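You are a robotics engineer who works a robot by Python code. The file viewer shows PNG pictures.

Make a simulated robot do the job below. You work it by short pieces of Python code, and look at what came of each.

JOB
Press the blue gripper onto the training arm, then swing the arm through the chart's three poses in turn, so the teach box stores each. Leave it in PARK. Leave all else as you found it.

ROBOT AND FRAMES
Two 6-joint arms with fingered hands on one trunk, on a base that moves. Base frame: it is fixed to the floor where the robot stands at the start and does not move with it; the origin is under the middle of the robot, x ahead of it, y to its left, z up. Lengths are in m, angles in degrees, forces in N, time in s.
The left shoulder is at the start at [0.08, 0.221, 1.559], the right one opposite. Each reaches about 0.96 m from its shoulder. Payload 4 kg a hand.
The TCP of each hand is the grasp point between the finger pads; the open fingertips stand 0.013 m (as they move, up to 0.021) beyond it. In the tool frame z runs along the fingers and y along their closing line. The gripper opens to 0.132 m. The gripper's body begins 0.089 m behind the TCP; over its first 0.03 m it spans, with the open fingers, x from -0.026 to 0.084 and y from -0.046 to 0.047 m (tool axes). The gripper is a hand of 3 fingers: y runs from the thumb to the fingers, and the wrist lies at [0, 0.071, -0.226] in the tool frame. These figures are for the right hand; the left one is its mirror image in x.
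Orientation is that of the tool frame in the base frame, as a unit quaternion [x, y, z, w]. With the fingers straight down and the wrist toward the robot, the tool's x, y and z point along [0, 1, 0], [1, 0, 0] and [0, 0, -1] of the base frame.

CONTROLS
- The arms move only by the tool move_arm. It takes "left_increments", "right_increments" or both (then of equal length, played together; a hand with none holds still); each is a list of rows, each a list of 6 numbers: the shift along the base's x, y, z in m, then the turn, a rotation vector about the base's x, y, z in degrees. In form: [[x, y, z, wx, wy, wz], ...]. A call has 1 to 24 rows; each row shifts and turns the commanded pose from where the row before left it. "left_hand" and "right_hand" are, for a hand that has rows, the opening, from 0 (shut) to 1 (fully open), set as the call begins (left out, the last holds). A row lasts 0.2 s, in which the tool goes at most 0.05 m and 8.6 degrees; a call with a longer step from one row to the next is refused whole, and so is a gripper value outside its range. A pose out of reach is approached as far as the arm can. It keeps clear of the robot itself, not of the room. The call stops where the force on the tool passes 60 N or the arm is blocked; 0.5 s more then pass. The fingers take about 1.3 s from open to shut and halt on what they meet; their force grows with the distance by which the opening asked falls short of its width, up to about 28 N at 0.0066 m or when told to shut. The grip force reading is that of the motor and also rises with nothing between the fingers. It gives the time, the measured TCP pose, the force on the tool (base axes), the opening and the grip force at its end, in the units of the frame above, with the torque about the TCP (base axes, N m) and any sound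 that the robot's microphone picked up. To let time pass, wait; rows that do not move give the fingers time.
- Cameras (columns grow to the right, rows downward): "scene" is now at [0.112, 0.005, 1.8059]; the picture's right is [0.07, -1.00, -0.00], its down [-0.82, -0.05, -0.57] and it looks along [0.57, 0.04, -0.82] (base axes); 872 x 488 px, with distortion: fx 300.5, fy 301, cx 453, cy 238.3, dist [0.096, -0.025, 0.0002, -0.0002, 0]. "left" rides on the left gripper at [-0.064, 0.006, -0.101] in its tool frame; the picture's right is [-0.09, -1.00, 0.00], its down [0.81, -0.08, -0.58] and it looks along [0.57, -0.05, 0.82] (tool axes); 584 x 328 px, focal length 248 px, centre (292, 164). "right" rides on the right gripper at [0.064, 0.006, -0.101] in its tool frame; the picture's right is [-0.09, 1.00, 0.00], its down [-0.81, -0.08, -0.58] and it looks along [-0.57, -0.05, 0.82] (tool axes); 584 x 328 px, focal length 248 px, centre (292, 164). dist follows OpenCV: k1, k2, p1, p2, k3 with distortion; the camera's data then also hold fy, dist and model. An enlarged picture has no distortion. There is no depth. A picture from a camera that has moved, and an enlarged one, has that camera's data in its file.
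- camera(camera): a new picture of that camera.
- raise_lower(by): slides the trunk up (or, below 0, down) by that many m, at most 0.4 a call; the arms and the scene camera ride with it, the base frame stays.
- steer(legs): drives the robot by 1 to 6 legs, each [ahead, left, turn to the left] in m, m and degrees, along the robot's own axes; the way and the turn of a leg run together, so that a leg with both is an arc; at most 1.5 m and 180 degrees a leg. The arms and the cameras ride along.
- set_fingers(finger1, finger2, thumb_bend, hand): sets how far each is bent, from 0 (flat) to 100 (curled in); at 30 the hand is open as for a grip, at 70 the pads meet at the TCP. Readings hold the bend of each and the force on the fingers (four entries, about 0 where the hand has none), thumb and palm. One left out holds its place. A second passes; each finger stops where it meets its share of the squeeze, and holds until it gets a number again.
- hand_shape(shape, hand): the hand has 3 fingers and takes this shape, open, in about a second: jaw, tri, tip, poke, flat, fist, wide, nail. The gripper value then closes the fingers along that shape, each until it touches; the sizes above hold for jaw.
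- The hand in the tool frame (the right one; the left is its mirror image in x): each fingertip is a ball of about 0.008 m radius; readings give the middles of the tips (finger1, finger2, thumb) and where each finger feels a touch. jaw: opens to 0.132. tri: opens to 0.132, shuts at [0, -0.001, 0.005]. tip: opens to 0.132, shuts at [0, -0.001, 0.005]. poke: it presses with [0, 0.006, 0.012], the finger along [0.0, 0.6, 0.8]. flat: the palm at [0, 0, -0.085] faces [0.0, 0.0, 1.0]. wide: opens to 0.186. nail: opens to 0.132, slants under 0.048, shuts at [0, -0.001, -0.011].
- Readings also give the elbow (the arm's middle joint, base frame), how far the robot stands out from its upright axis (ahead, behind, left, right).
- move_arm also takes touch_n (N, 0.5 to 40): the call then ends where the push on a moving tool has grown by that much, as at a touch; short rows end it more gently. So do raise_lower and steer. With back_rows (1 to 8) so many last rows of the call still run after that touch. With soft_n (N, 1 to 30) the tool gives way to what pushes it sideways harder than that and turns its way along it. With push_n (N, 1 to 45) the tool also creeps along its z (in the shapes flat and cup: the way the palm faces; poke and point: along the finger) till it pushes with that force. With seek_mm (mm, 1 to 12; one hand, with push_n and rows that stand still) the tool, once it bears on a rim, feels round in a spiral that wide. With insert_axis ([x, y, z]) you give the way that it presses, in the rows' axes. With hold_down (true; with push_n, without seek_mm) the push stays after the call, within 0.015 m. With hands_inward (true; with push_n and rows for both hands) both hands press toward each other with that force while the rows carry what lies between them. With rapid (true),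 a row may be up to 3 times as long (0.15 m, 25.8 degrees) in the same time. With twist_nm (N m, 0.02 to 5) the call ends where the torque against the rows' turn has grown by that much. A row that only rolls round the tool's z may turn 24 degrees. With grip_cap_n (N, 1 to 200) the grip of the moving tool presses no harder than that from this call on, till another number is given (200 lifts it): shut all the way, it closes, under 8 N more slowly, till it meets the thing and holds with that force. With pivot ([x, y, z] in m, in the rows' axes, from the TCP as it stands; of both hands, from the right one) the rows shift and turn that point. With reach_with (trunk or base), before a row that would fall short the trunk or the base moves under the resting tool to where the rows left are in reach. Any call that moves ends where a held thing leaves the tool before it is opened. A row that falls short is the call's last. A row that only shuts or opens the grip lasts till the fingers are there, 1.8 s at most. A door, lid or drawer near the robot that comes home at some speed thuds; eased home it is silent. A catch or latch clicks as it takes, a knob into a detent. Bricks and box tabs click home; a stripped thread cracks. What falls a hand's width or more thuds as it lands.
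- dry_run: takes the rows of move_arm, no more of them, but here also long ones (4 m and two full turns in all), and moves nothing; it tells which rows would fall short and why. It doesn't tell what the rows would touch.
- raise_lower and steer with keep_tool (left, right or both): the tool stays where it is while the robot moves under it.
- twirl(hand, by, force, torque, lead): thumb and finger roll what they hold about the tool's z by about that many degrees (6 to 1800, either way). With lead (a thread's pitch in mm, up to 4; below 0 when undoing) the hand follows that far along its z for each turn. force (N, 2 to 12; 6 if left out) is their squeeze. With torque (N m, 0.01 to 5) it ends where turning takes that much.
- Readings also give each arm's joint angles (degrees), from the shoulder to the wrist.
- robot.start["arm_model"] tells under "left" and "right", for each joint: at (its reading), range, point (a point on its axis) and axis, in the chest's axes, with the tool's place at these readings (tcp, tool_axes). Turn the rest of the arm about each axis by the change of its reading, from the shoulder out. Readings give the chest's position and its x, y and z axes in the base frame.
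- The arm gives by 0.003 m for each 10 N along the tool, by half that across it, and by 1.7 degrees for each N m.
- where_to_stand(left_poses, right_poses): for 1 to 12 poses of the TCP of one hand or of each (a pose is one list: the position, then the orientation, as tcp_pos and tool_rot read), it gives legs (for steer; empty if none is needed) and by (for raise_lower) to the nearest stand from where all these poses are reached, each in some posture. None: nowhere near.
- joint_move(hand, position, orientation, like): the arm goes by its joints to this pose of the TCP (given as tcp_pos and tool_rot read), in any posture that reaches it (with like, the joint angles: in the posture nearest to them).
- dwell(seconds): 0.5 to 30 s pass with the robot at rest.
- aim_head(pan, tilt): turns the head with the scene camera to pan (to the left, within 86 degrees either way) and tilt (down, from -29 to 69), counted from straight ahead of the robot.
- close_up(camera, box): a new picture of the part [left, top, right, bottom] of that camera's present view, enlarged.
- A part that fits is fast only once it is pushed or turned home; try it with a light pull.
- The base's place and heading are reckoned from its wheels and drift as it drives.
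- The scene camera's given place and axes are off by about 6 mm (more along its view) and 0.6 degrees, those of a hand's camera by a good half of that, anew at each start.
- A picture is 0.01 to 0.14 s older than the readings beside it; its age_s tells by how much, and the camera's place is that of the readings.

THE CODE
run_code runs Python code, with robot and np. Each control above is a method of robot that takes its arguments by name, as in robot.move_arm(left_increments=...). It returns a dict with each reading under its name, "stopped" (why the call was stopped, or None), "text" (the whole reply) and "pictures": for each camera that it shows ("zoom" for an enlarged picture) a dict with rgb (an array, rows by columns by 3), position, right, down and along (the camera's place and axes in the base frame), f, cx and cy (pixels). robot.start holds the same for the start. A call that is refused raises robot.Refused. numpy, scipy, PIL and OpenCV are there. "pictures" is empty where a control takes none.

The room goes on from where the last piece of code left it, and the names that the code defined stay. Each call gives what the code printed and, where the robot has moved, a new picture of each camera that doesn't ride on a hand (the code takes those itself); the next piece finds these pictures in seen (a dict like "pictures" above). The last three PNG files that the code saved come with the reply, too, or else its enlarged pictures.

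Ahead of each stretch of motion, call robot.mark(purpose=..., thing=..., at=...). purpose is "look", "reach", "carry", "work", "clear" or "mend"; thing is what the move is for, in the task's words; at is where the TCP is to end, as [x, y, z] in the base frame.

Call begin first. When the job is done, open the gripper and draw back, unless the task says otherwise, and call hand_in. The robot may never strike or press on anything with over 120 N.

Request:
begin()

```text
The code runs in /workdir/runs/start0.
clock: 0.0
left_tcp_pos: [0.6409, 0.2316, 0.9853]
left_tool_rot: [0.708, 0.707, -0.001, 0.0]
left_ft_force: [0.8, -0.7, 0.3]
left_ft_torque: [0.0, 0.02, 0.03]
left_opening: 0.1319
left_finger_force: 0.0
left_shape: jaw
left_bend: [30.0, 30.0, 30.0]
left_finger forces: [0.0, 0.1, 0.0, 0.0, 0.1, 0.1]
left_fingertips: [[-0.0118, 0.0744, 0.0045], [0.012, 0.0738, 0.004], [-0.0005, -0.0748, 0.0043]]
left_joint angles: [1.0, 49.0, 0.0, 25.5, -0.7, -114.4, -1.0]
left_elbow: [0.3896, 0.2242, 1.34]
right_tcp_pos: [0.6002, -0.2215, 0.9422]
right_tool_rot: [0.707, 0.708, -0.001, 0.0]
right_ft_force: [0.4, 0.4, 0.6]
right_ft_torque: [-0.01, 0.03, 0.02]
right_opening: 0.132
right_finger_force: 0.1
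right_shape: jaw
right_bend: [30.0, 30.0, 30.0]
right_finger forces: [0.0, 0.0, 0.1, 0.0, 0.1, 0.1]
right_fingertips: [[0.0119, 0.0747, 0.0049], [-0.0128, 0.0731, 0.0047], [0.0004, -0.0748, 0.0036]]
right_joint angles: [0.0, 38.8, 0.0, 37.3, 0.0, -115.9, 0.0]
right_elbow: [0.3443, -0.2196, 1.2898]
trunk travel left (down, up): [-0.811, 0.029]
robot x, y, heading: [-0.0025, 0.0034, 0.0]
stands out: [0.767, 0.29, 0.294, 0.292]
chest position: [0.0058, -0.0002, 1.5582]
chest axes: [[1.0, 0.0, -0.0038], [0.0, 1.0, 0.0], [0.0038, 0.0, 1.0]]
head pan, tilt: [3.8, 55.2]
at 0 s; pictures: scene
```

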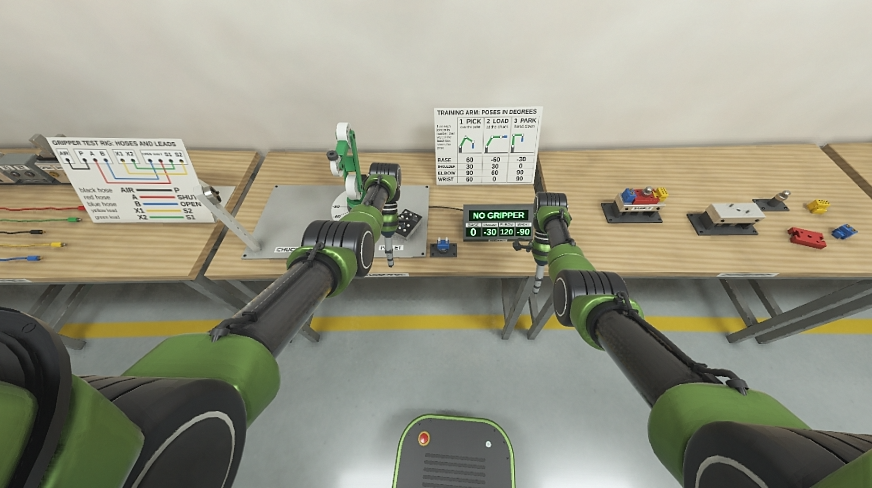

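```python
from PIL import Image
def save(p,name): Image.fromarray(p['rgb']).save(name)
def zoom(cam,box,name=None):
    r=robot.close_up(camera=cam,box=box); p=list(r['pictures'].values())[0]
    if name: save(p,name)
    return p
z1=zoom('scene',[420,100,560,190],'a.png')
z2=zoom('scene',[290,110,450,270],'b.png')
z3=zoom('scene',[410,190,560,280],'c.png')
print(z1['rgb'].shape,{k:v for k,v in z1.items() if k!='rgb'})
print({k:v for k,v in robot.start.items() if k not in('pictures','text')})
```

```text
(487, 872, 3) {'position': array([0.112 , 0.005 , 1.8059]), 'right': array([ 6.540e-02, -9.979e-01, -2.000e-04]), 'down': array([-0.8213, -0.0537, -0.5679]), 'along': array([ 0.5667,  0.0373, -0.8231]), 'f': 1665.9, 'cx': 234.3, 'cy': 751.1, 'age_s': 0.105}
{'stopped': None, 'clock': 0.0, 'left_tcp_pos': [0.6409, 0.2316, 0.9853], 'left_tool_rot': [0.708, 0.707, -0.001, 0.0], 'left_ft_force': [0.8, -0.7, 0.3], 'left_ft_torque': [0.0, 0.02, 0.03], 'left_opening': 0.1319, 'left_finger_force': 0.0, 'left_shape': 'jaw', 'left_bend': [30.0, 30.0, 30.0], 'left_finger forces': [0.0, 0.1, 0.0, 0.0, 0.1, 0.1], 'left_fingertips': [[-0.0118, 0.0744, 0.0045], [0.012, 0.0738, 0.004], [-0.0005, -0.0748, 0.0043]], 'left_joint angles': [1.0, 49.0, 0.0, 25.5, -0.7, -114.4, -1.0], 'left_elbow': [0.3896, 0.2242, 1.34], 'right_tcp_pos': [0.6002, -0.2215, 0.9422], 'right_tool_rot': [0.707, 0.708, -0.001, 0.0], 'right_ft_force': [0.4, 0.4, 0.6], 'right_ft_torque': [-0.01, 0.03, 0.02], 'right_opening': 0.132, 'right_finger_force': 0.1, 'right_shape': 'jaw', 'right_bend': [30.0, 30.0, 30.0], 'right_finger forces': [0.0, 0.0, 0.1, 0.0, 0.1, 0.1], 'right_fingertips': [[0.0119, 0.0747, 0.0049], [-0.0128, 0.0731, 0.0047], [0.0004, -0.0748, 0.0036]], 'right_joint angles': [0.0, 38.8, 0.0, 37.3, 0.0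, -115.9, 0.0], 'right_elbow': [0.3443, -0.2196, 1.2898], 'trunk travel left (down, up)': [-0.811, 0.029], 'robot x, y, heading': [-0.0025, 0.0034, 0.0], 'stands out': [0.767, 0.29, 0.294, 0.292], 'chest position': [0.0058, -0.0002, 1.5582], 'chest axes': [[1.0, 0.0, -0.0038], [0.0, 1.0, 0.0], [0.0038, 0.0, 1.0]], 'head pan, tilt': [3.8, 55.2], 'arm_model': {'left': {'at': [1.01, 49.04, 0.0, 25.51, -0.69, -114.41, -1.03], 'range': [[-107.0, 107.0], [-66.0, 124.0], [0.0, 0.0], [2.0, 147.0], [-164.0, 164.0], [-115.0, 115.0], [-172.0, 172.0]], 'point': [[0.0737, 0.2208, 0.104], [0.0741, 0.2208, 0.0004], [0.1593, 0.2223, -0.073], [0.383, 0.2262, -0.2155], [0.4786, 0.2279, -0.2809], [0.7029, 0.2318, -0.342], [0.6583, 0.2318, -0.3959]], 'axis': [[-0.0038, 0.0, 1.0], [0.0176, -0.9998, 0.0], [0.0, 0.0, 0.0], [0.0176, -0.9998, 0.0], [-0.9647, -0.017, 0.2627], [0.0144, -0.9998, -0.0116], [0.638, 0.0003, 0.77]], 'slides': [False, False, False, False, False, False, False], 'tcp': [0.6336, 0.2318, -0.5681], 'tool_axes': [[-0.0006, 1.0, 0.0001], [1.0, 0.0006, 0.0062], [0.0062, 0.0001, -1.0]]}, 'right': {'at': [0.0, 38.76, 0.0, 37.26, 0.0, -115.88, 0.0], 'range': [[-107.0, 107.0], [-66.0, 124.0], [0.0, 0.0], [2.0, 147.0], [-164.0, 164.0], [-115.0, 115.0], [-172.0, 172.0]], 'point': [[0.0737, -0.2209, 0.104], [0.0741, -0.2209, 0.0004], [0.1449, -0.2209, -0.087], [0.3395, -0.2209, -0.2672], [0.4368, -0.2209, -0.3301], [0.6627, -0.2209, -0.3854], [0.618, -0.2209, -0.4393]], 'axis': [[0.0038, 0.0, -1.0], [0.0, -1.0, 0.0], [0.0, 0.0, 0.0], [0.0, -1.0, 0.0], [0.9713, 0.0, -0.2379], [0.0, -1.0, 0.0], [-0.638, 0.0, -0.7701]], 'slides': [False, False, False, False, False, False, False], 'tcp': [0.5934, -0.2209, -0.6115], 'tool_axes': [[0.0, 1.0, 0.0], [1.0, 0.0, 0.0063], [0.0063, 0.0, -1.0]]}}}
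at 0 s; pictures: a.png, b.png, c.png
```

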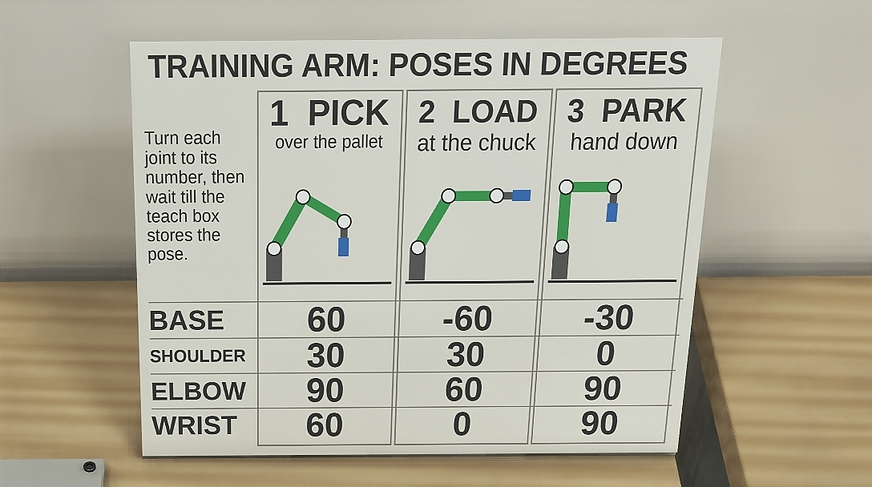

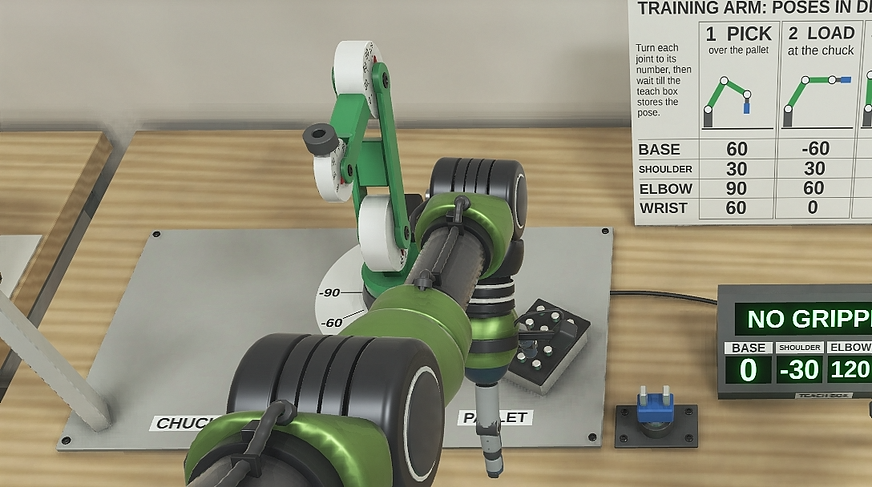

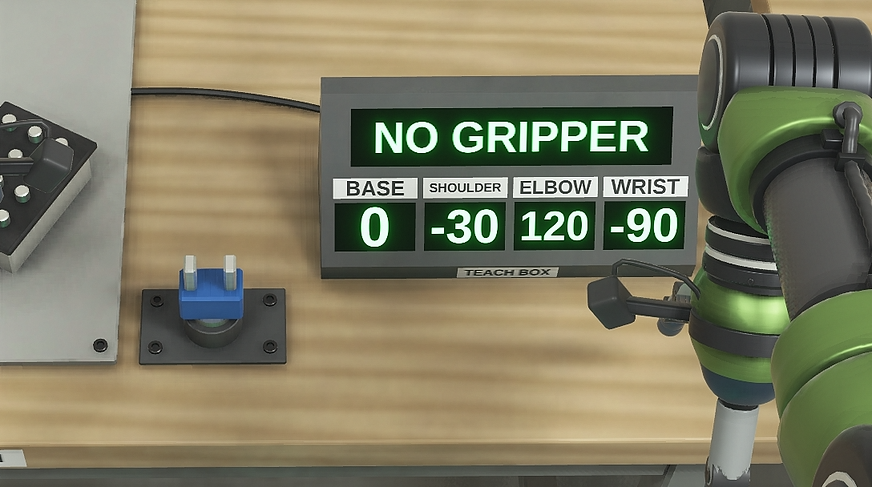

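```python
pl=robot.camera(camera='left')['pictures']['left']; pr=robot.camera(camera='right')['pictures']['right']
def up(p,k=2): return Image.fromarray(p['rgb']).resize((int(p['rgb'].shape[1]*k),int(p['rgb'].shape[0]*k)),Image.LANCZOS)
im=Image.new('RGB',(1168,1312)); im.paste(up(pl),(0,0)); im.paste(up(pr),(0,656)); im.save('a.png')
z4=zoom('scene',[310,115,390,205],'b.png')
z5=zoom('scene',[420,228,470,264],'c.png')
for p in (pl,pr,z4,z5): print({k:v for k,v in p.items() if k!='rgb'})
s0=robot.start['pictures']['scene'];print({k:v for k,v in s0.items() if k!='rgb'})
```

```text
{'position': array([0.6465, 0.1667, 1.0866]), 'right': array([-0.9957, -0.0927,  0.0018]), 'down': array([-0.0749,  0.8151,  0.5746]), 'along': array([-0.0547,  0.572 , -0.8185]), 'f': 248.3, 'cx': 292.0, 'cy': 164.0, 'age_s': 0.082}
{'position': array([ 0.606 , -0.1574,  1.043 ]), 'right': array([ 9.957e-01, -9.250e-02, -7.000e-04]), 'down': array([-0.0753, -0.8151,  0.5744]), 'along': array([-0.0538, -0.5718, -0.8187]), 'f': 248.3, 'cx': 292.0, 'cy': 164.0, 'age_s': 0.106}
{'position': array([0.112 , 0.005 , 1.8059]), 'right': array([ 6.540e-02, -9.979e-01, -2.000e-04]), 'down': array([-0.8213, -0.0537, -0.5679]), 'along': array([ 0.5667,  0.0373, -0.8231]), 'f': 1658.5, 'cx': 993.1, 'cy': 667.0, 'age_s': 0.105}
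{'position': array([0.112 , 0.005 , 1.8059]), 'right': array([ 6.540e-02, -9.979e-01, -2.000e-04]), 'down': array([-0.8213, -0.0537, -0.5679]), 'along': array([ 0.5667,  0.0373, -0.8231]), 'f': 4071.9, 'cx': 544.1, 'cy': 139.6, 'age_s': 0.105}
{'position': array([0.112 , 0.005 , 1.8059]), 'right': array([ 6.540e-02, -9.979e-01, -2.000e-04]), 'down': array([-0.8213, -0.0537, -0.5679]), 'along': array([ 0.5667,  0.0373, -0.8231]), 'f': 300.5, 'cx': 453.0, 'cy': 238.3, 'fy': 301.0, 'dist': array([ 0.096 , -0.025 ,  0.0002, -0.0002,  0.    ]), 'model': 'radial', 'age_s': 0.105}
at 0 s; pictures: a.png, b.png, c.png
```

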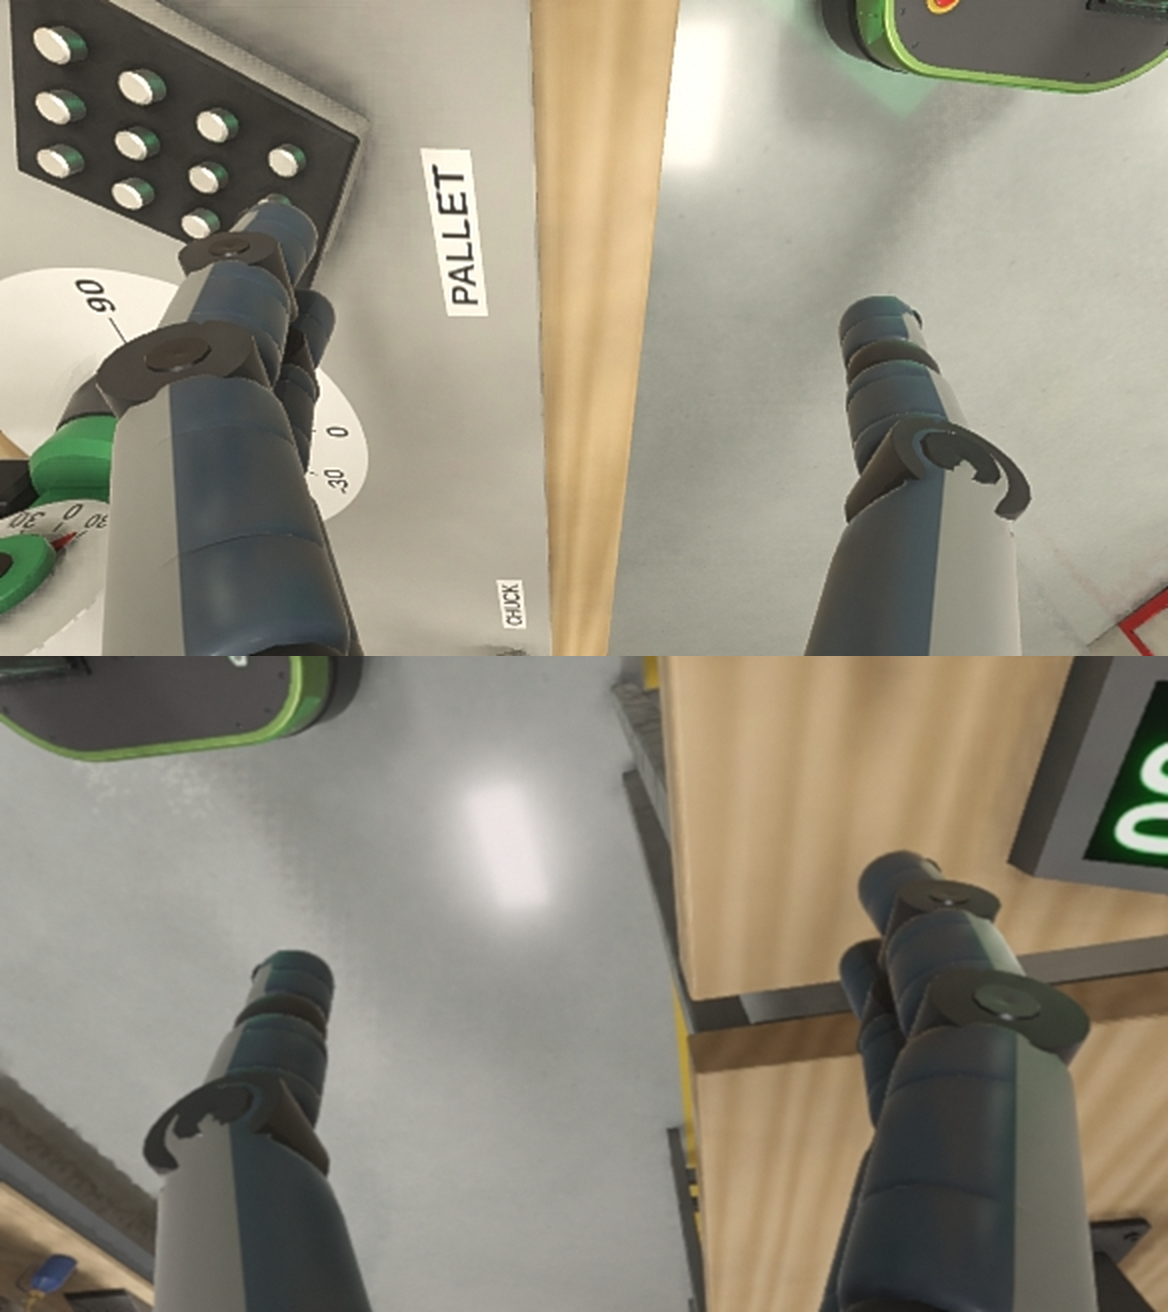

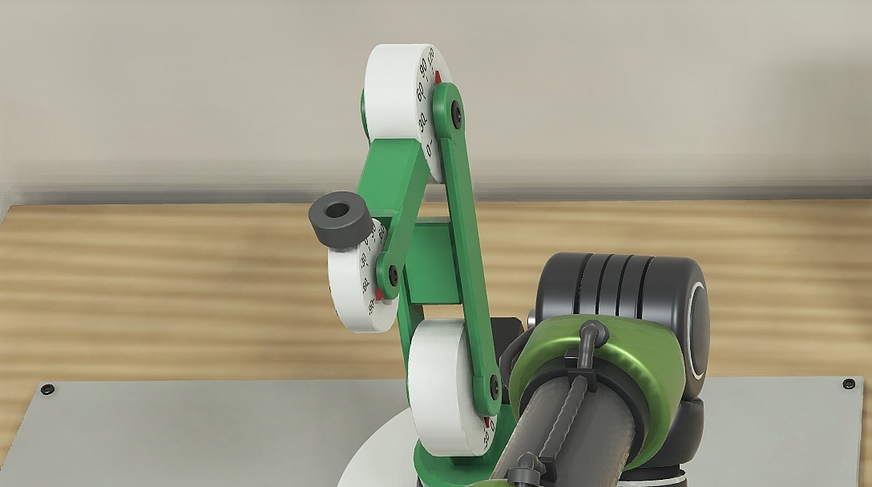

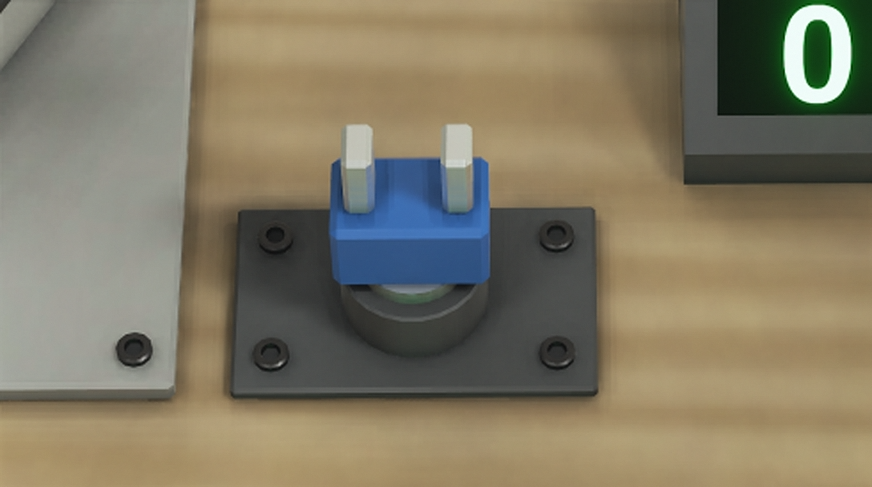

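```python
import cv2
from scipy.spatial.transform import Rotation as R
from scipy.optimize import least_squares
np.set_printoptions(precision=4,suppress=True,linewidth=160)
def ray(p,u,v):
    if 'dist' in p and p['dist'] is not None:
        K=np.array([[p['f'],0,p['cx']],[0,p.get('fy',p['f']),p['cy']],[0,0,1]])
        x,y=cv2.undistortPoints(np.array([[[u,v]]],float),K,np.array(p['dist']))[0,0]
    else: x,y=(u-p['cx'])/p['f'],(v-p['cy'])/p['f']
    d=np.array(p['along'])+x*np.array(p['right'])+y*np.array(p['down'])
    return np.array(p['position']),d/np.linalg.norm(d)
def onz(p,u,v,z):
    o,d=ray(p,u,v); return o+d*(z-o[2])/d[2]
def onax(p,u,v,i,c):
    o,d=ray(p,u,v); return o+d*(c-o[i])/d[i]
def tri(*obs):
    A=np.zeros((3,3));b=np.zeros(3);rs=[ray(*o) for o in obs]
    for o,d in rs:
        M=np.eye(3)-np.outer(d,d);A+=M;b+=M@o
    X=np.linalg.solve(A,b)
    return X,[round(float(np.linalg.norm(np.cross(X-o,d))),4) for o,d in rs]
def proj(p,X):
    X=np.array(X,float)-p['position']; x,y,z=X@p['right'],X@p['down'],X@p['along']
    x=x/z;y=y/z
    if 'dist' in p:
        k=p['dist'];r2=x*x+y*y;s=1+k[0]*r2+k[1]*r2*r2
        return np.stack([p['cx']+p['f']*x*s,p['cy']+p['fy']*y*s],-1)
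    return np.stack([p['cx']+p['f']*x,p['cy']+p['f']*y],-1)
z6=zoom('scene',[365,205,445,262],'a.png')
z7=zoom('left',[0,0,300,170],'b.png')
z8=zoom('left',[0,160,300,328],'c.png')
```

```text
at 0 s; pictures: a.png, b.png, c.png
```

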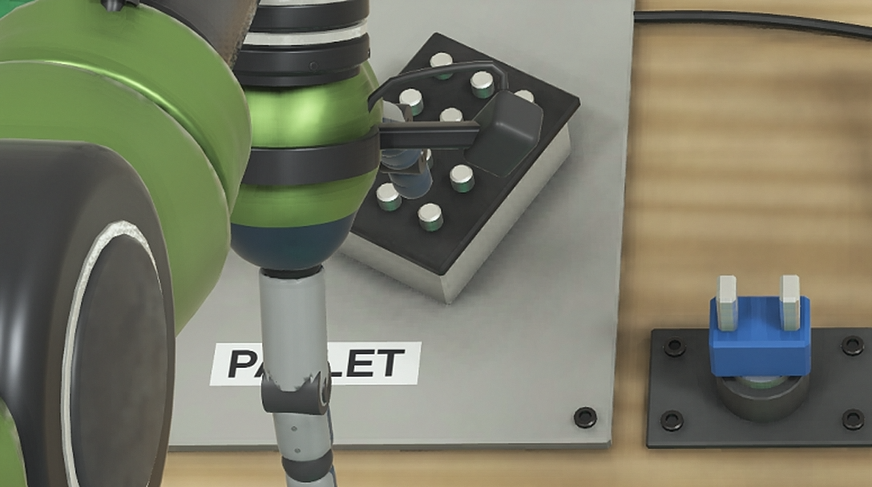

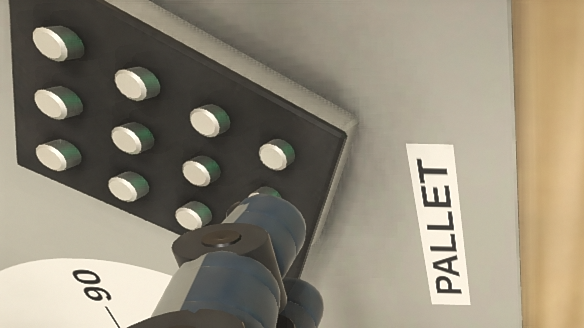

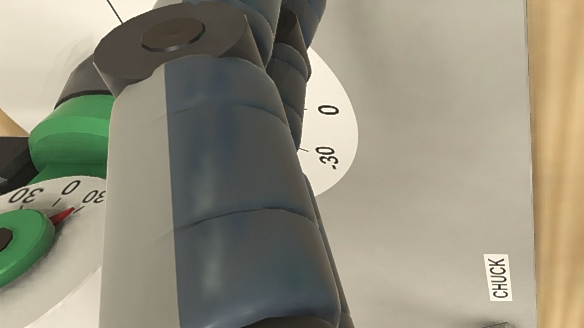

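```python
for n,a,b in [('lab TR',(421,342),(406,144)),('lab BR',(417,384),(453,145)),('lab TL',(216,343),(431,304)),('lab BL',(210,386),(470,305)),
              ('pin near',(430,213),(272,155)),('pin2',(461,174),(205,121)),('pal corner top',(443,274),(346,133)),('pal corner bot',(448,303),(356,122))]:
    print(n,*tri((z6,*a),(z7,*b)))
```

```text
lab TR [0.7053 0.2266 0.8844] [0.001, 0.001]
lab BR [0.687  0.2263 0.8797] [0.0012, 0.0012]
lab TL [0.7045 0.3157 0.8731] [0.0015, 0.0015]
lab BL [0.6834 0.3143 0.8727] [0.0009, 0.0009]
pin near [0.7254 0.2156 0.9495] [0.0011, 0.0011]
pin2 [0.7067 0.1931 1.0013] [0.0019, 0.0019]
pal corner top [0.7114 0.2122 0.9278] [0.0007, 0.0007]
pal corner bot [0.7216 0.2173 0.8913] [0.0016, 0.0016]
at 0 s; pictures: none, as the robot has not moved
```

```python
Z=0.875
for n,p,u,v in [('plate FL',z2,56,448),('plate FR',z2,602,445),('plate BL',z2,150,229),('plate BR',z2,612,227),('dial left',z2,315,293),('-90 tick in',z2,360,293),('-90 tick out',z2,342,293),
   ('dial 0 L',z8,310,110),('dial 0 edge',z8,358,112),('dial -30',z8,305,150),('dial90',z7,110,312),('chuck lab',z8,498,278),('chuck lab',z2,180,423),
   ('holder FL',z5,231,393),('holder FR',z5,597,393),('holder BL',z5,238,209),('holder BR',z5,595,208),('box FL',z3,321,277),('box FR',z3,695,276),('chart BL',z1,143,455),('chart BR',z1,679,453),
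   ('table front',z3,400,445),('table back',z2,200,130),('post base',z2,95,420)]:
    print(n,onz(p,u,v,Z))
z9=zoom('scene',[180,165,330,280],'a.png')
z10=zoom('scene',[322,118,372,188],'b.png')
z11=zoom('scene',[320,175,380,235],'c.png')
```

```text
plate FL [0.622  0.7755 0.875 ]
plate FR [0.6677 0.1399 0.875 ]
plate BL [0.9735 0.8044 0.875 ]
plate BR [1.0189 0.1672 0.875 ]
dial left [0.8745 0.5428 0.875 ]
-90 tick in [0.8783 0.4839 0.875 ]
-90 tick out [0.8768 0.5075 0.875 ]
dial 0 L [0.7863 0.4066 0.875 ]
dial 0 edge [0.7567 0.4057 0.875 ]
dial -30 [0.7979 0.4463 0.875 ]
dial90 [0.8742 0.3339 0.875 ]
chuck lab [0.6671 0.6079 0.875 ]
chuck lab [0.6653 0.644  0.875 ]
holder FL [0.6657 0.125  0.875 ]
holder FR [0.672  0.0278 0.875 ]
holder BL [0.7243 0.1295 0.875 ]
holder BR [0.7311 0.0317 0.875 ]
box FL [0.7424 0.0078 0.875 ]
box FR [ 0.76  -0.249  0.875]
chart BL [1.0261 0.1359 0.875 ]
chart BR [ 1.0553 -0.2782  0.875 ]
table front [ 0.6155 -0.0489  0.875 ]
table back [1.1796 0.8099 0.875 ]
post base [0.6628 0.7466 0.875 ]
at 0 s; pictures: a.png, b.png, c.png
```

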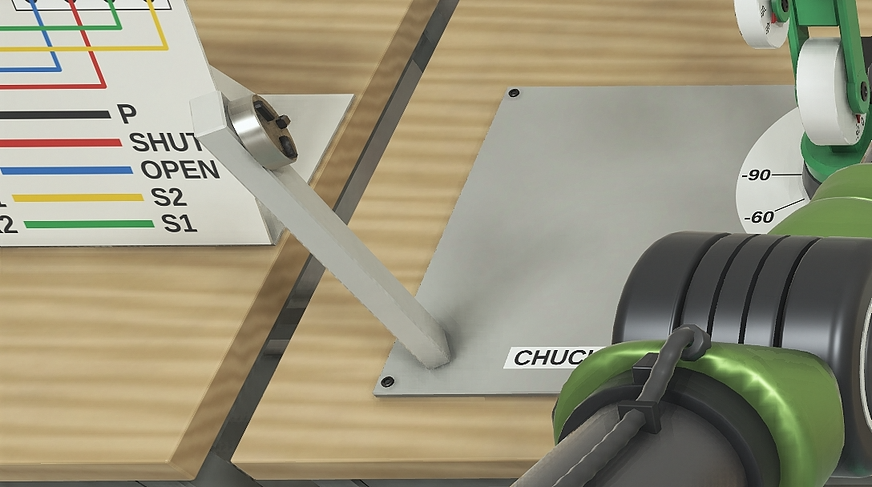

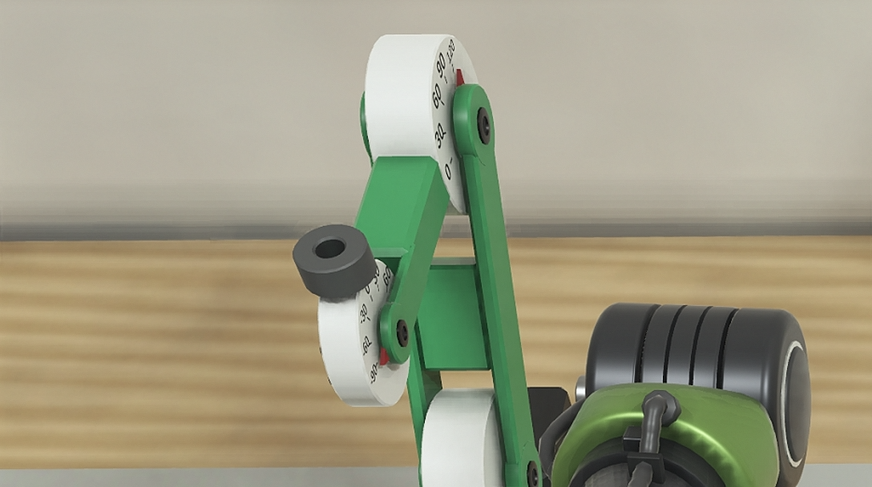

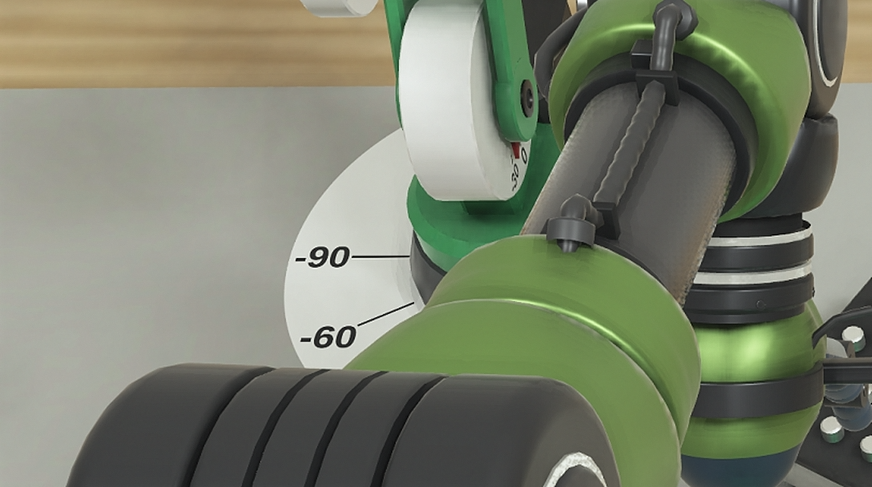

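```python
def tframe(base,hd):
    a=np.radians(hd+180+base); f=np.array([np.cos(a),np.sin(a),0]); s=np.cross([0,0,1.],f); return f,s   # s: joint axis (positive pitch about s); at base 0 s points to -y
def tfk(G,q):
    f,s=tframe(q[0],G['hd']); up_=np.array([0,0,1.])
    d=lambda a: np.cos(np.radians(a))*up_+np.sin(np.radians(a))*f
    S=np.array([G['x'],G['y'],G['zs']]); E=S+G['L1']*d(q[1]); W=E+G['L2']*d(q[1]+q[2]); t=d(q[1]+q[2]+q[3])
    return dict(S=S,E=E,W=W,t=t,f=f,s=s,F=W+G['L3']*t,u=d(q[1]),v=d(q[1]+q[2]))
q0=[0,-30,120,-90]
def res(x):
    G=dict(x=x[0],y=x[1],zs=x[2],L1=x[3],L2=x[4],L3=x[5],hd=4.1);k=tfk(G,q0);w1,w2=x[6],x[7]
    r=[]
    r+=list((proj(z11,k['S']+w1*k['s'])-[529,97])/z11['f']*1000)
    r+=list((proj(z10,k['E']+w1*k['s'])-[486,125])/z10['f']*1000)
    r+=list((proj(z10,k['W']+w2*k['s'])-[403,333])/z10['f']*1000)
    r+=list((proj(z10,k['F'])-[330,248])/z10['f']*1000)
    r+=list((proj(z8,k['S']+w1*k['s'])-[-3,241])/z8['f']*100)
    r+=[(x[0]-0.882)*300,(x[1]-0.416)*300,(w1-0.027)*100,(w2-0.02)*100]
    return r
sol=least_squares(res,[0.882,0.416,1.0,0.18,0.15,0.06,0.027,0.02]);print(sol.x,np.array(sol.fun))
G=dict(zip(['x','y','zs','L1','L2','L3'],sol.x));G['hd']=4.1
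for q in (q0,[60,30,90,60],[-60,30,60,0],[-30,0,90,90]):
    k=tfk(G,q);print(q,k['E'],k['W'],k['F'])
# gripper
for n,u,v in [('jawL top',357,137),('jawR top',458,137),('body top FL',333,232),('body top FR',488,232),('body bot FL',336,283),('body bot FR',488,283),('body top BL',333,158)]:
    print(n,onz(z5,u,v,0.93))
print(onz(z5,414,298,0.875))
```

```text
[0.89   0.427  0.9707 0.1855 0.1516 0.0502 0.0262 0.0163] [-0.4982  5.1374 -1.0562 -0.3009  0.0391  0.6324  0.8364 -0.3418 -5.4198  1.1171  2.4118  3.3139 -0.0752 -0.3717]
[0, -30, 120, -90] [0.9826 0.4337 1.1314] [0.8314 0.4228 1.1314] [0.8314 0.4228 1.1816]
[60, 30, 90, 60] [0.8495 0.3436 1.1314] [0.7922 0.2255 1.0556] [0.7922 0.2255 1.0054]
[-60, 30, 60, 0] [0.838  0.5039 1.1314] [0.7531 0.6294 1.1314] [0.7249 0.6709 1.1314]
[-30, 0, 90, 90] [0.89   0.427  1.1563] [0.7537 0.4932 1.1563] [0.7537 0.4932 1.1061]
jawL top [0.7127 0.0936 0.93  ]
jawR top [0.7144 0.0672 0.93  ]
body top FL [0.6827 0.097  0.93  ]
body top FR [0.6853 0.0572 0.93  ]
body bot FL [0.6672 0.0948 0.93  ]
body bot FR [0.6698 0.0561 0.93  ]
body top BL [0.7057 0.0992 0.93  ]
[0.6987 0.0789 0.875 ]
at 0 s; pictures: none, as the robot has not moved
```

```python
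AM=robot.start['arm_model']
IDX=[0,1,3,4,5,6]
def rod(a,th):
    K=np.array([[0,-a[2],a[1]],[a[2],0,-a[0]],[-a[1],a[0],0]]); return np.eye(3)+np.sin(th)*K+(1-np.cos(th))*K@K
MD={}
for h in AM:
    m=AM[h]; ax=np.array(m['axis'])[IDX]; ax/=np.linalg.norm(ax,axis=1)[:,None]
    MD[h]=dict(at=np.array(m['at'])[IDX],pt=np.array(m['point'])[IDX],ax=ax,lim=np.array(m['range'])[IDX],tcp=np.array(m['tcp']),Rt=R.from_matrix(np.array(m['tool_axes']).T).as_matrix())
def fk(h,q):
    m=MD[h];Rm=np.eye(3);t=np.zeros(3);P=[];A=[]
    for i in range(6):
        p=Rm@m['pt'][i]+t;a=Rm@m['ax'][i];P.append(p);A.append(a)
        Q=rod(a,np.radians(q[i]-m['at'][i]));Rm=Q@Rm;t=Q@(t-p)+p
    return Rm@m['tcp']+t,Rm@m['Rt'],np.array(P),np.array(A)
def ik(h,p,Rt,q,it=40):
    q=np.array(q,float);lim=MD[h]['lim']
    for _ in range(it):
        x,Rx,P,A=fk(h,q);e=np.r_[p-x,0.25*R.from_matrix(Rt@Rx.T).as_rotvec()]
        if np.linalg.norm(e)<2e-4:break
        J=np.vstack([np.cross(A,x-P).T,0.25*A.T])
        dq=np.degrees(J.T@np.linalg.solve(J@J.T+1e-4*np.eye(6),e));dq*=min(1,25/np.abs(dq).max())
        q=np.clip(q+dq,lim[:,0],lim[:,1])
    return q,np.linalg.norm(e)
def tochest(st,p,Rt):
    Rz=rod([0,0,1.],np.radians(st[2]));return Rz.T@(np.array(p)-[st[0],st[1],st[3]]),Rz.T@Rt
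def marg(h,q): lim=MD[h]['lim'];return np.min(np.minimum(q-lim[:,0],lim[:,1]-q))
def frame(z,y):
    z=np.array(z,float);z/=np.linalg.norm(z);y=np.array(y,float);y=y-z*(y@z);y/=np.linalg.norm(y);return np.c_[np.cross(y,z),y,z]
rng=np.random.default_rng(0)
def allsol(h,st,p,Rt,n=14):
    pc,Rc=tochest(st,p,Rt);out=[]
    for i in range(n):
        q=[0,40,50,rng.uniform(-150,150),rng.uniform(-100,100),rng.uniform(-160,160)]
        q,e=ik(h,pc,Rc,q,60)
        if e<1e-3 and not any(np.abs(q-o).max()<3 for o in out): out.append(q)
    return out
def follow(h,st,path,q):
    qs=[];w=0
    for p,Rt in path:
        q,e=ik(h,*tochest(st,p,Rt),q);qs.append(q);w=max(w,e)
        if e>3e-3: break
    return np.array(qs),w
for h in MD:
    x,Rx,P,A=fk(h,MD[h]['at']);print(h,P,Rx.T@(P[4]-x),Rx.T@A[5])
print(onz(s0,455,415,0.3),onz(s0,455,415,0.2))
def gpose(q,al,sg,r=0.04):
    k=tfk(G,q);n=np.cross(k['s'],k['t']);z=np.cos(np.radians(al))*k['t']+np.sin(np.radians(al))*n
    return k['W']+r*k['t'],frame(z,sg*k['s'])
QS=[[0,-30,120,0],[60,30,90,60],[-60,30,60,0],[-30,0,90,90]]
def qpath(QS,n=8): return [np.array(a)+(np.array(b)-a)*t for a,b in zip(QS[:-1],QS[1:]) for t in np.linspace(0,1,n,endpoint=False)]+[np.array(QS[-1])]
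import time;t0=time.time()
for h,ys in (('left',[0.0,0.15,0.3]),('right',[0.35,0.5,0.65])):
  for y in ys:
    for al in (60,85):
      for sg in (1,-1):
        st=[0.17,y,4,1.558];path=[gpose(q,al,sg) for q in qpath(QS)]
        for q in allsol(h,st,*path[0],n=8):
            qs,w=follow(h,st,path,q)
            if w<3e-3: print(h,y,al,sg,'margin',round(min(marg(h,q) for q in qs)),'step',np.abs(np.diff(qs,axis=0)).max().round(),qs[0].round(),qs[8].round(),qs[16].round(),qs[24].round())
print(time.time()-t0)
```

```text
left [[ 0.0737  0.2208  0.104 ]
 [ 0.0741  0.2208  0.0004]
 [ 0.383   0.2262 -0.2155]
 [ 0.4786  0.2279 -0.2809]
 [ 0.7029  0.2318 -0.342 ]
 [ 0.6583  0.2318 -0.3959]] [-0.      0.0707 -0.2257] [-0.      0.6428 -0.7661]
right [[ 0.0737 -0.2209  0.104 ]
 [ 0.0741 -0.2209  0.0004]
 [ 0.3395 -0.2209 -0.2672]
 [ 0.4368 -0.2209 -0.3301]
 [ 0.6627 -0.2209 -0.3854]
 [ 0.618  -0.2209 -0.4393]] [ 0.      0.0707 -0.2257] [-0.     -0.6428  0.766 ]
[0.2414 0.0052 0.3   ] [0.25   0.0052 0.2   ]
5.740467548370361
at 0 s; pictures: none, as the robot has not moved
```

```python
for h,ys in (('left',[0.0,0.2]),('right',[0.4,0.6])):
  for y in ys:
    for al in (60,85):
      for sg in (1,-1):
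        st=[0.17,y,4,1.558];path=[gpose(q,al,sg) for q in qpath(QS)]
        ss=allsol(h,st,*path[0],n=8)
        for q in ss:
            qs,w=follow(h,st,path,q)
            print(h,y,al,sg,len(qs),round(w,4),qs[0].round(),qs[-1].round())
        if not ss: print(h,y,al,sg,'none')
```

```text
left 0.0 60 1 none
left 0.0 60 -1 none
left 0.0 85 1 9 0.0495 [   8.   38.   69.  -41. -102. -111.] [ -28.   47.    2.  -59. -111.   47.]
left 0.0 85 -1 none
left 0.2 60 1 2 0.0504 [-10.  65.  12. 143. 109.  86.] [-11.  45.  55. 141. 115.  86.]
left 0.2 60 1 2 0.0506 [ -10.   65.   12.  -37. -109.  -94.] [ -11.   45.   55.  -40. -115.  -94.]
left 0.2 60 -1 8 0.0352 [   2.   57.   29.   42. -111.  106.] [-40.  16.  77. -48. -53. 172.]
left 0.2 60 -1 6 0.0884 [   2.   57.   29. -138.  111.  -74.] [ -23.    7.  104. -164.   65.  -39.]
left 0.2 85 1 none
left 0.2 85 -1 5 0.0945 [   3.   35.   75. -137.  111.  -75.] [ -23.    0.  111. -164.   57.  -52.]
left 0.2 85 -1 7 0.0201 [   3.   35.   75.   43. -111.  105.] [-41.   7.  83. -60. -47. 172.]
right 0.4 60 1 9 0.005 [ -11.   56.   31.   46. -103.  116.] [  22.   29.   47.   56. -115.   -9.]
right 0.4 60 1 9 0.0768 [ -11.   56.   31. -134.  103.  -64.] [  22.   28.   49. -124.  115. -172.]
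right 0.4 60 -1 none
right 0.4 85 1 8 0.0787 [ -13.   35.   75. -139.  101.  -64.] [  23.   17.   60. -110.  113. -172.]
right 0.4 85 1 9 0.0288 [ -13.   35.   75.   41. -101.  116.] [  25.   41.    8.   62. -113.  -44.]
right 0.4 85 -1 none
right 0.6 60 1 none
right 0.6 60 -1 none
right 0.6 85 1 none
right 0.6 85 -1 none
at 0 s; pictures: none, as the robot has not moved
```

```python
def fpose(q,be,sg,r=0.11):
    k=tfk(G,q);n=np.cross(k['s'],k['v']);z=np.cos(np.radians(be))*k['v']+np.sin(np.radians(be))*n
    return k['E']+r*k['v'],frame(z,sg*k['s'])
t0=time.time();out=[]
for h,sy in (('left',-0.221),('right',0.221)):
  if h=='right':continue
  for x in (0.1,0.2):
   for ysh in (0.1,0.25,0.4,0.55,0.7):
    for be in (120,140):
      for sg in (1,-1):
        st=[x,ysh+sy,0,1.558];path=[fpose(q,be,sg) for q in qpath(QS,6)]
        for q in allsol(h,st,*path[0],n=6):
            qs,w=follow(h,st,path,q)
            if w<3e-3: print(h,x,ysh,be,sg,'margin',round(min(marg(h,q) for q in qs)),'step',np.abs(np.diff(qs,axis=0)).max().round(),qs[0].round(),qs[6].round(),qs[12].round(),qs[18].round())
print(time.time()-t0)
```

```text
5.552955150604248
at 0 s; pictures: none, as the robot has not moved
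```

```python
def aik(h,p,Rt):
    # closed form via spherical wrist, refined numerically
    m=MD[h];w=p+Rt@np.array([0,0.0707,-0.2257]);sh=m['pt'][1];d=w-sh
    l1=np.linalg.norm(m['pt'][2]-sh);l2=np.linalg.norm(m['pt'][4]-m['pt'][2]);D=np.linalg.norm(d)
    if D>l1+l2-0.002 or D<0.25: return []
    yaw=np.degrees(np.arctan2(d[1],d[0]));q=m['at'].copy();q[0]=yaw*np.sign(m['ax'][0][2])
    el=lambda v:np.degrees(np.arctan2(v[2],np.hypot(v[0],v[1])))
    e0=el(m['pt'][2]-sh);f0=el(m['pt'][4]-m['pt'][2])
    a=np.degrees(np.arccos((l1*l1+D*D-l2*l2)/(2*l1*D)));b=np.degrees(np.arccos((l2*l2+D*D-l1*l1)/(2*l2*D)))
    q[1]+=el(d)-a-e0;q[2]+=(a+b)-(f0-e0)
    q[3]=0;q[4]=0;q[5]=0
    x,R0,P,A=fk(h,q);Rr=R0.T@Rt;a4,a5,a6=(R0.T@A[i] for i in (3,4,5))
    out=[];t=Rr@a6
    for sgn in (1,-1):
        # a4 . Rot(a5,q5) a6 = a4 . t
        c1=a4@a6;c2=a4@np.cross(a5,a6);ph=np.arctan2(c2,c1);q5=ph+sgn*np.arccos(np.clip(a4@t/np.hypot(c1,c2),-1,1));q5=(q5+np.pi)%(2*np.pi)-np.pi
        u=rod(a5,q5)@a6;u-=a4*(u@a4);v=t-a4*(t@a4);q4=np.arctan2(a4@np.cross(u,v),u@v)
        q6=R.from_matrix((rod(a4,q4)@rod(a5,q5)).T@Rr).as_rotvec()@a6
        out.append(np.r_[q[:3],np.degrees([q4,q5,q6])])
    return out
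def track(h,st,path):
    res=[]
    S=[aik(h,*tochest(st,*pp)) for pp in path]
    if any(len(s)==0 for s in S): return [(-999,None)]
    for b in (0,1):
        qs=np.array([s[b] for s in S]);qs[:,3:]=np.degrees(np.unwrap(np.radians(qs[:,3:]),axis=0))
        res.append((min(marg(h,q) for q in qs),qs))
    return sorted(res,key=lambda r:-r[0])
for h in MD:
    x,Rx,_,_=fk(h,[10,40,50,30,-70,40]);print(aik(h,x,Rx))
t0=time.time();out=[]
for be in (110,125,140):
  for sg in (1,-1):
    path=[fpose(q,be,sg) for q in qpath(QS,6)]
    for x in (0.0,0.1,0.2,0.3):
      for ysh in np.arange(-0.1,1.0,0.1):
        for hz in (1.58,1.45):
          st=[x,ysh-0.221,0,hz];m,qs=track('left',st,path)[0]
          out.append((m,be,sg,x,round(ysh,2),hz,qs))
out.sort(key=lambda r:-r[0])
for o in out[:12]: print(np.round(o[:6],2),o[6][[0,6,12,18]].round().tolist())
print(time.time()-t0)
```

```text
[array([   9.9743,   39.9918,   50.0192, -150.0022,   69.9921, -139.9794]), array([  9.9743,  39.9918,  50.0192,  29.9899, -69.9967,  40.0295])]
[array([   9.9826,   39.9856,   50.0199, -150.0065,   69.9921, -139.981 ]), array([  9.9826,  39.9856,  50.0199,  29.9935, -69.996 ,  40.019 ])]
[ -6.63 125.     1.     0.1    0.2    1.45] [[14.0, 40.0, 77.0, -34.0, -79.0, -93.0], [-14.0, 43.0, 47.0, -69.0, -120.0, -7.0], [44.0, 53.0, 54.0, 36.0, -70.0, -179.0], [30.0, 35.0, 92.0, -0.0, -76.0, -133.0]]
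[ -7.76 125.     1.     0.1    0.3    1.45] [[5.0, 38.0, 82.0, -40.0, -86.0, -87.0], [-23.0, 55.0, 25.0, -60.0, -123.0, 9.0], [38.0, 41.0, 77.0, 29.0, -75.0, -167.0], [20.0, 29.0, 102.0, -8.0, -81.0, -125.0]]
[ -7.91 110.     1.     0.1    0.2    1.45] [[13.0, 51.0, 62.0, -36.0, -87.0, -99.0], [-12.0, 45.0, 53.0, -60.0, -123.0, -18.0], [40.0, 52.0, 59.0, 20.0, -72.0, -178.0], [25.0, 41.0, 86.0, -12.0, -84.0, -137.0]]
[ -8.13 125.     1.     0.2    0.3    1.58] [[6.0, 16.0, 94.0, -40.0, -78.0, -82.0], [-27.0, 35.0, 39.0, -55.0, -123.0, 17.0], [44.0, 23.0, 84.0, 35.0, -70.0, -178.0], [24.0, 7.0, 111.0, -5.0, -67.0, -128.0]]
[ -8.93 140.     1.     0.2    0.2    1.45] [[18.0, 18.0, 107.0, -30.0, -72.0, -91.0], [-19.0, 23.0, 72.0, -84.0, -124.0, -8.0], [55.0, 41.0, 70.0, 52.0, -79.0, -177.0], [41.0, 18.0, 112.0, 17.0, -73.0, -134.0]]
[-10.27 140.     1.     0.1    0.2    1.45] [[15.0, 32.0, 86.0, -34.0, -67.0, -83.0], [-16.0, 46.0, 33.0, -75.0, -118.0, 10.0], [48.0, 54.0, 45.0, 52.0, -66.0, -182.0], [34.0, 29.0, 96.0, 11.0, -65.0, -129.0]]
[-10.73 110.     1.     0.2    0.3    1.58] [[5.0, 25.0, 85.0, -40.0, -90.0, -91.0], [-24.0, 32.0, 54.0, -49.0, -126.0, 2.0], [39.0, 23.0, 89.0, 19.0, -72.0, -176.0], [19.0, 14.0, 107.0, -16.0, -80.0, -131.0]]
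[-11.36 125.     1.     0.2    0.2    1.45] [[17.0, 27.0, 101.0, -32.0, -87.0, -100.0], [-17.0, 24.0, 79.0, -77.0, -126.0, -21.0], [51.0, 40.0, 77.0, 38.0, -82.0, -177.0], [36.0, 24.0, 111.0, 5.0, -84.0, -137.0]]
[-11.39 110.     1.     0.1    0.3    1.45] [[5.0, 48.0, 68.0, -40.0, -94.0, -94.0], [-20.0, 52.0, 39.0, -54.0, -126.0, -6.0], [33.0, 42.0, 79.0, 14.0, -79.0, -168.0], [16.0, 36.0, 95.0, -18.0, -90.0, -131.0]]
[-13.34 110.     1.     0.2    0.4    1.58] [[-5.0, 25.0, 85.0, -43.0, -96.0, -84.0], [-32.0, 46.0, 29.0, -38.0, -123.0, 19.0], [29.0, 15.0, 101.0, 12.0, -74.0, -166.0], [6.0, 11.0, 111.0, -24.0, -84.0, -121.0]]
[-13.53 140.     1.     0.3    0.2    1.45] [[23.0, 6.0, 125.0, -25.0, -75.0, -97.0], [-23.0, 8.0, 93.0, -89.0, -129.0, -15.0], [64.0, 32.0, 84.0, 56.0, -89.0, -176.0], [51.0, 9.0, 125.0, 26.0, -79.0, -139.0]]
[-14.32 110.     1.     0.2    0.2    1.58] [[16.0, 28.0, 80.0, -36.0, -82.0, -98.0], [-14.0, 25.0, 65.0, -55.0, -121.0, -9.0], [46.0, 34.0, 72.0, 25.0, -69.0, -186.0], [30.0, 20.0, 98.0, -8.0, -75.0, -140.0]]
7.500259637832642
at 0 s; pictures: none, as the robot has not moved
```

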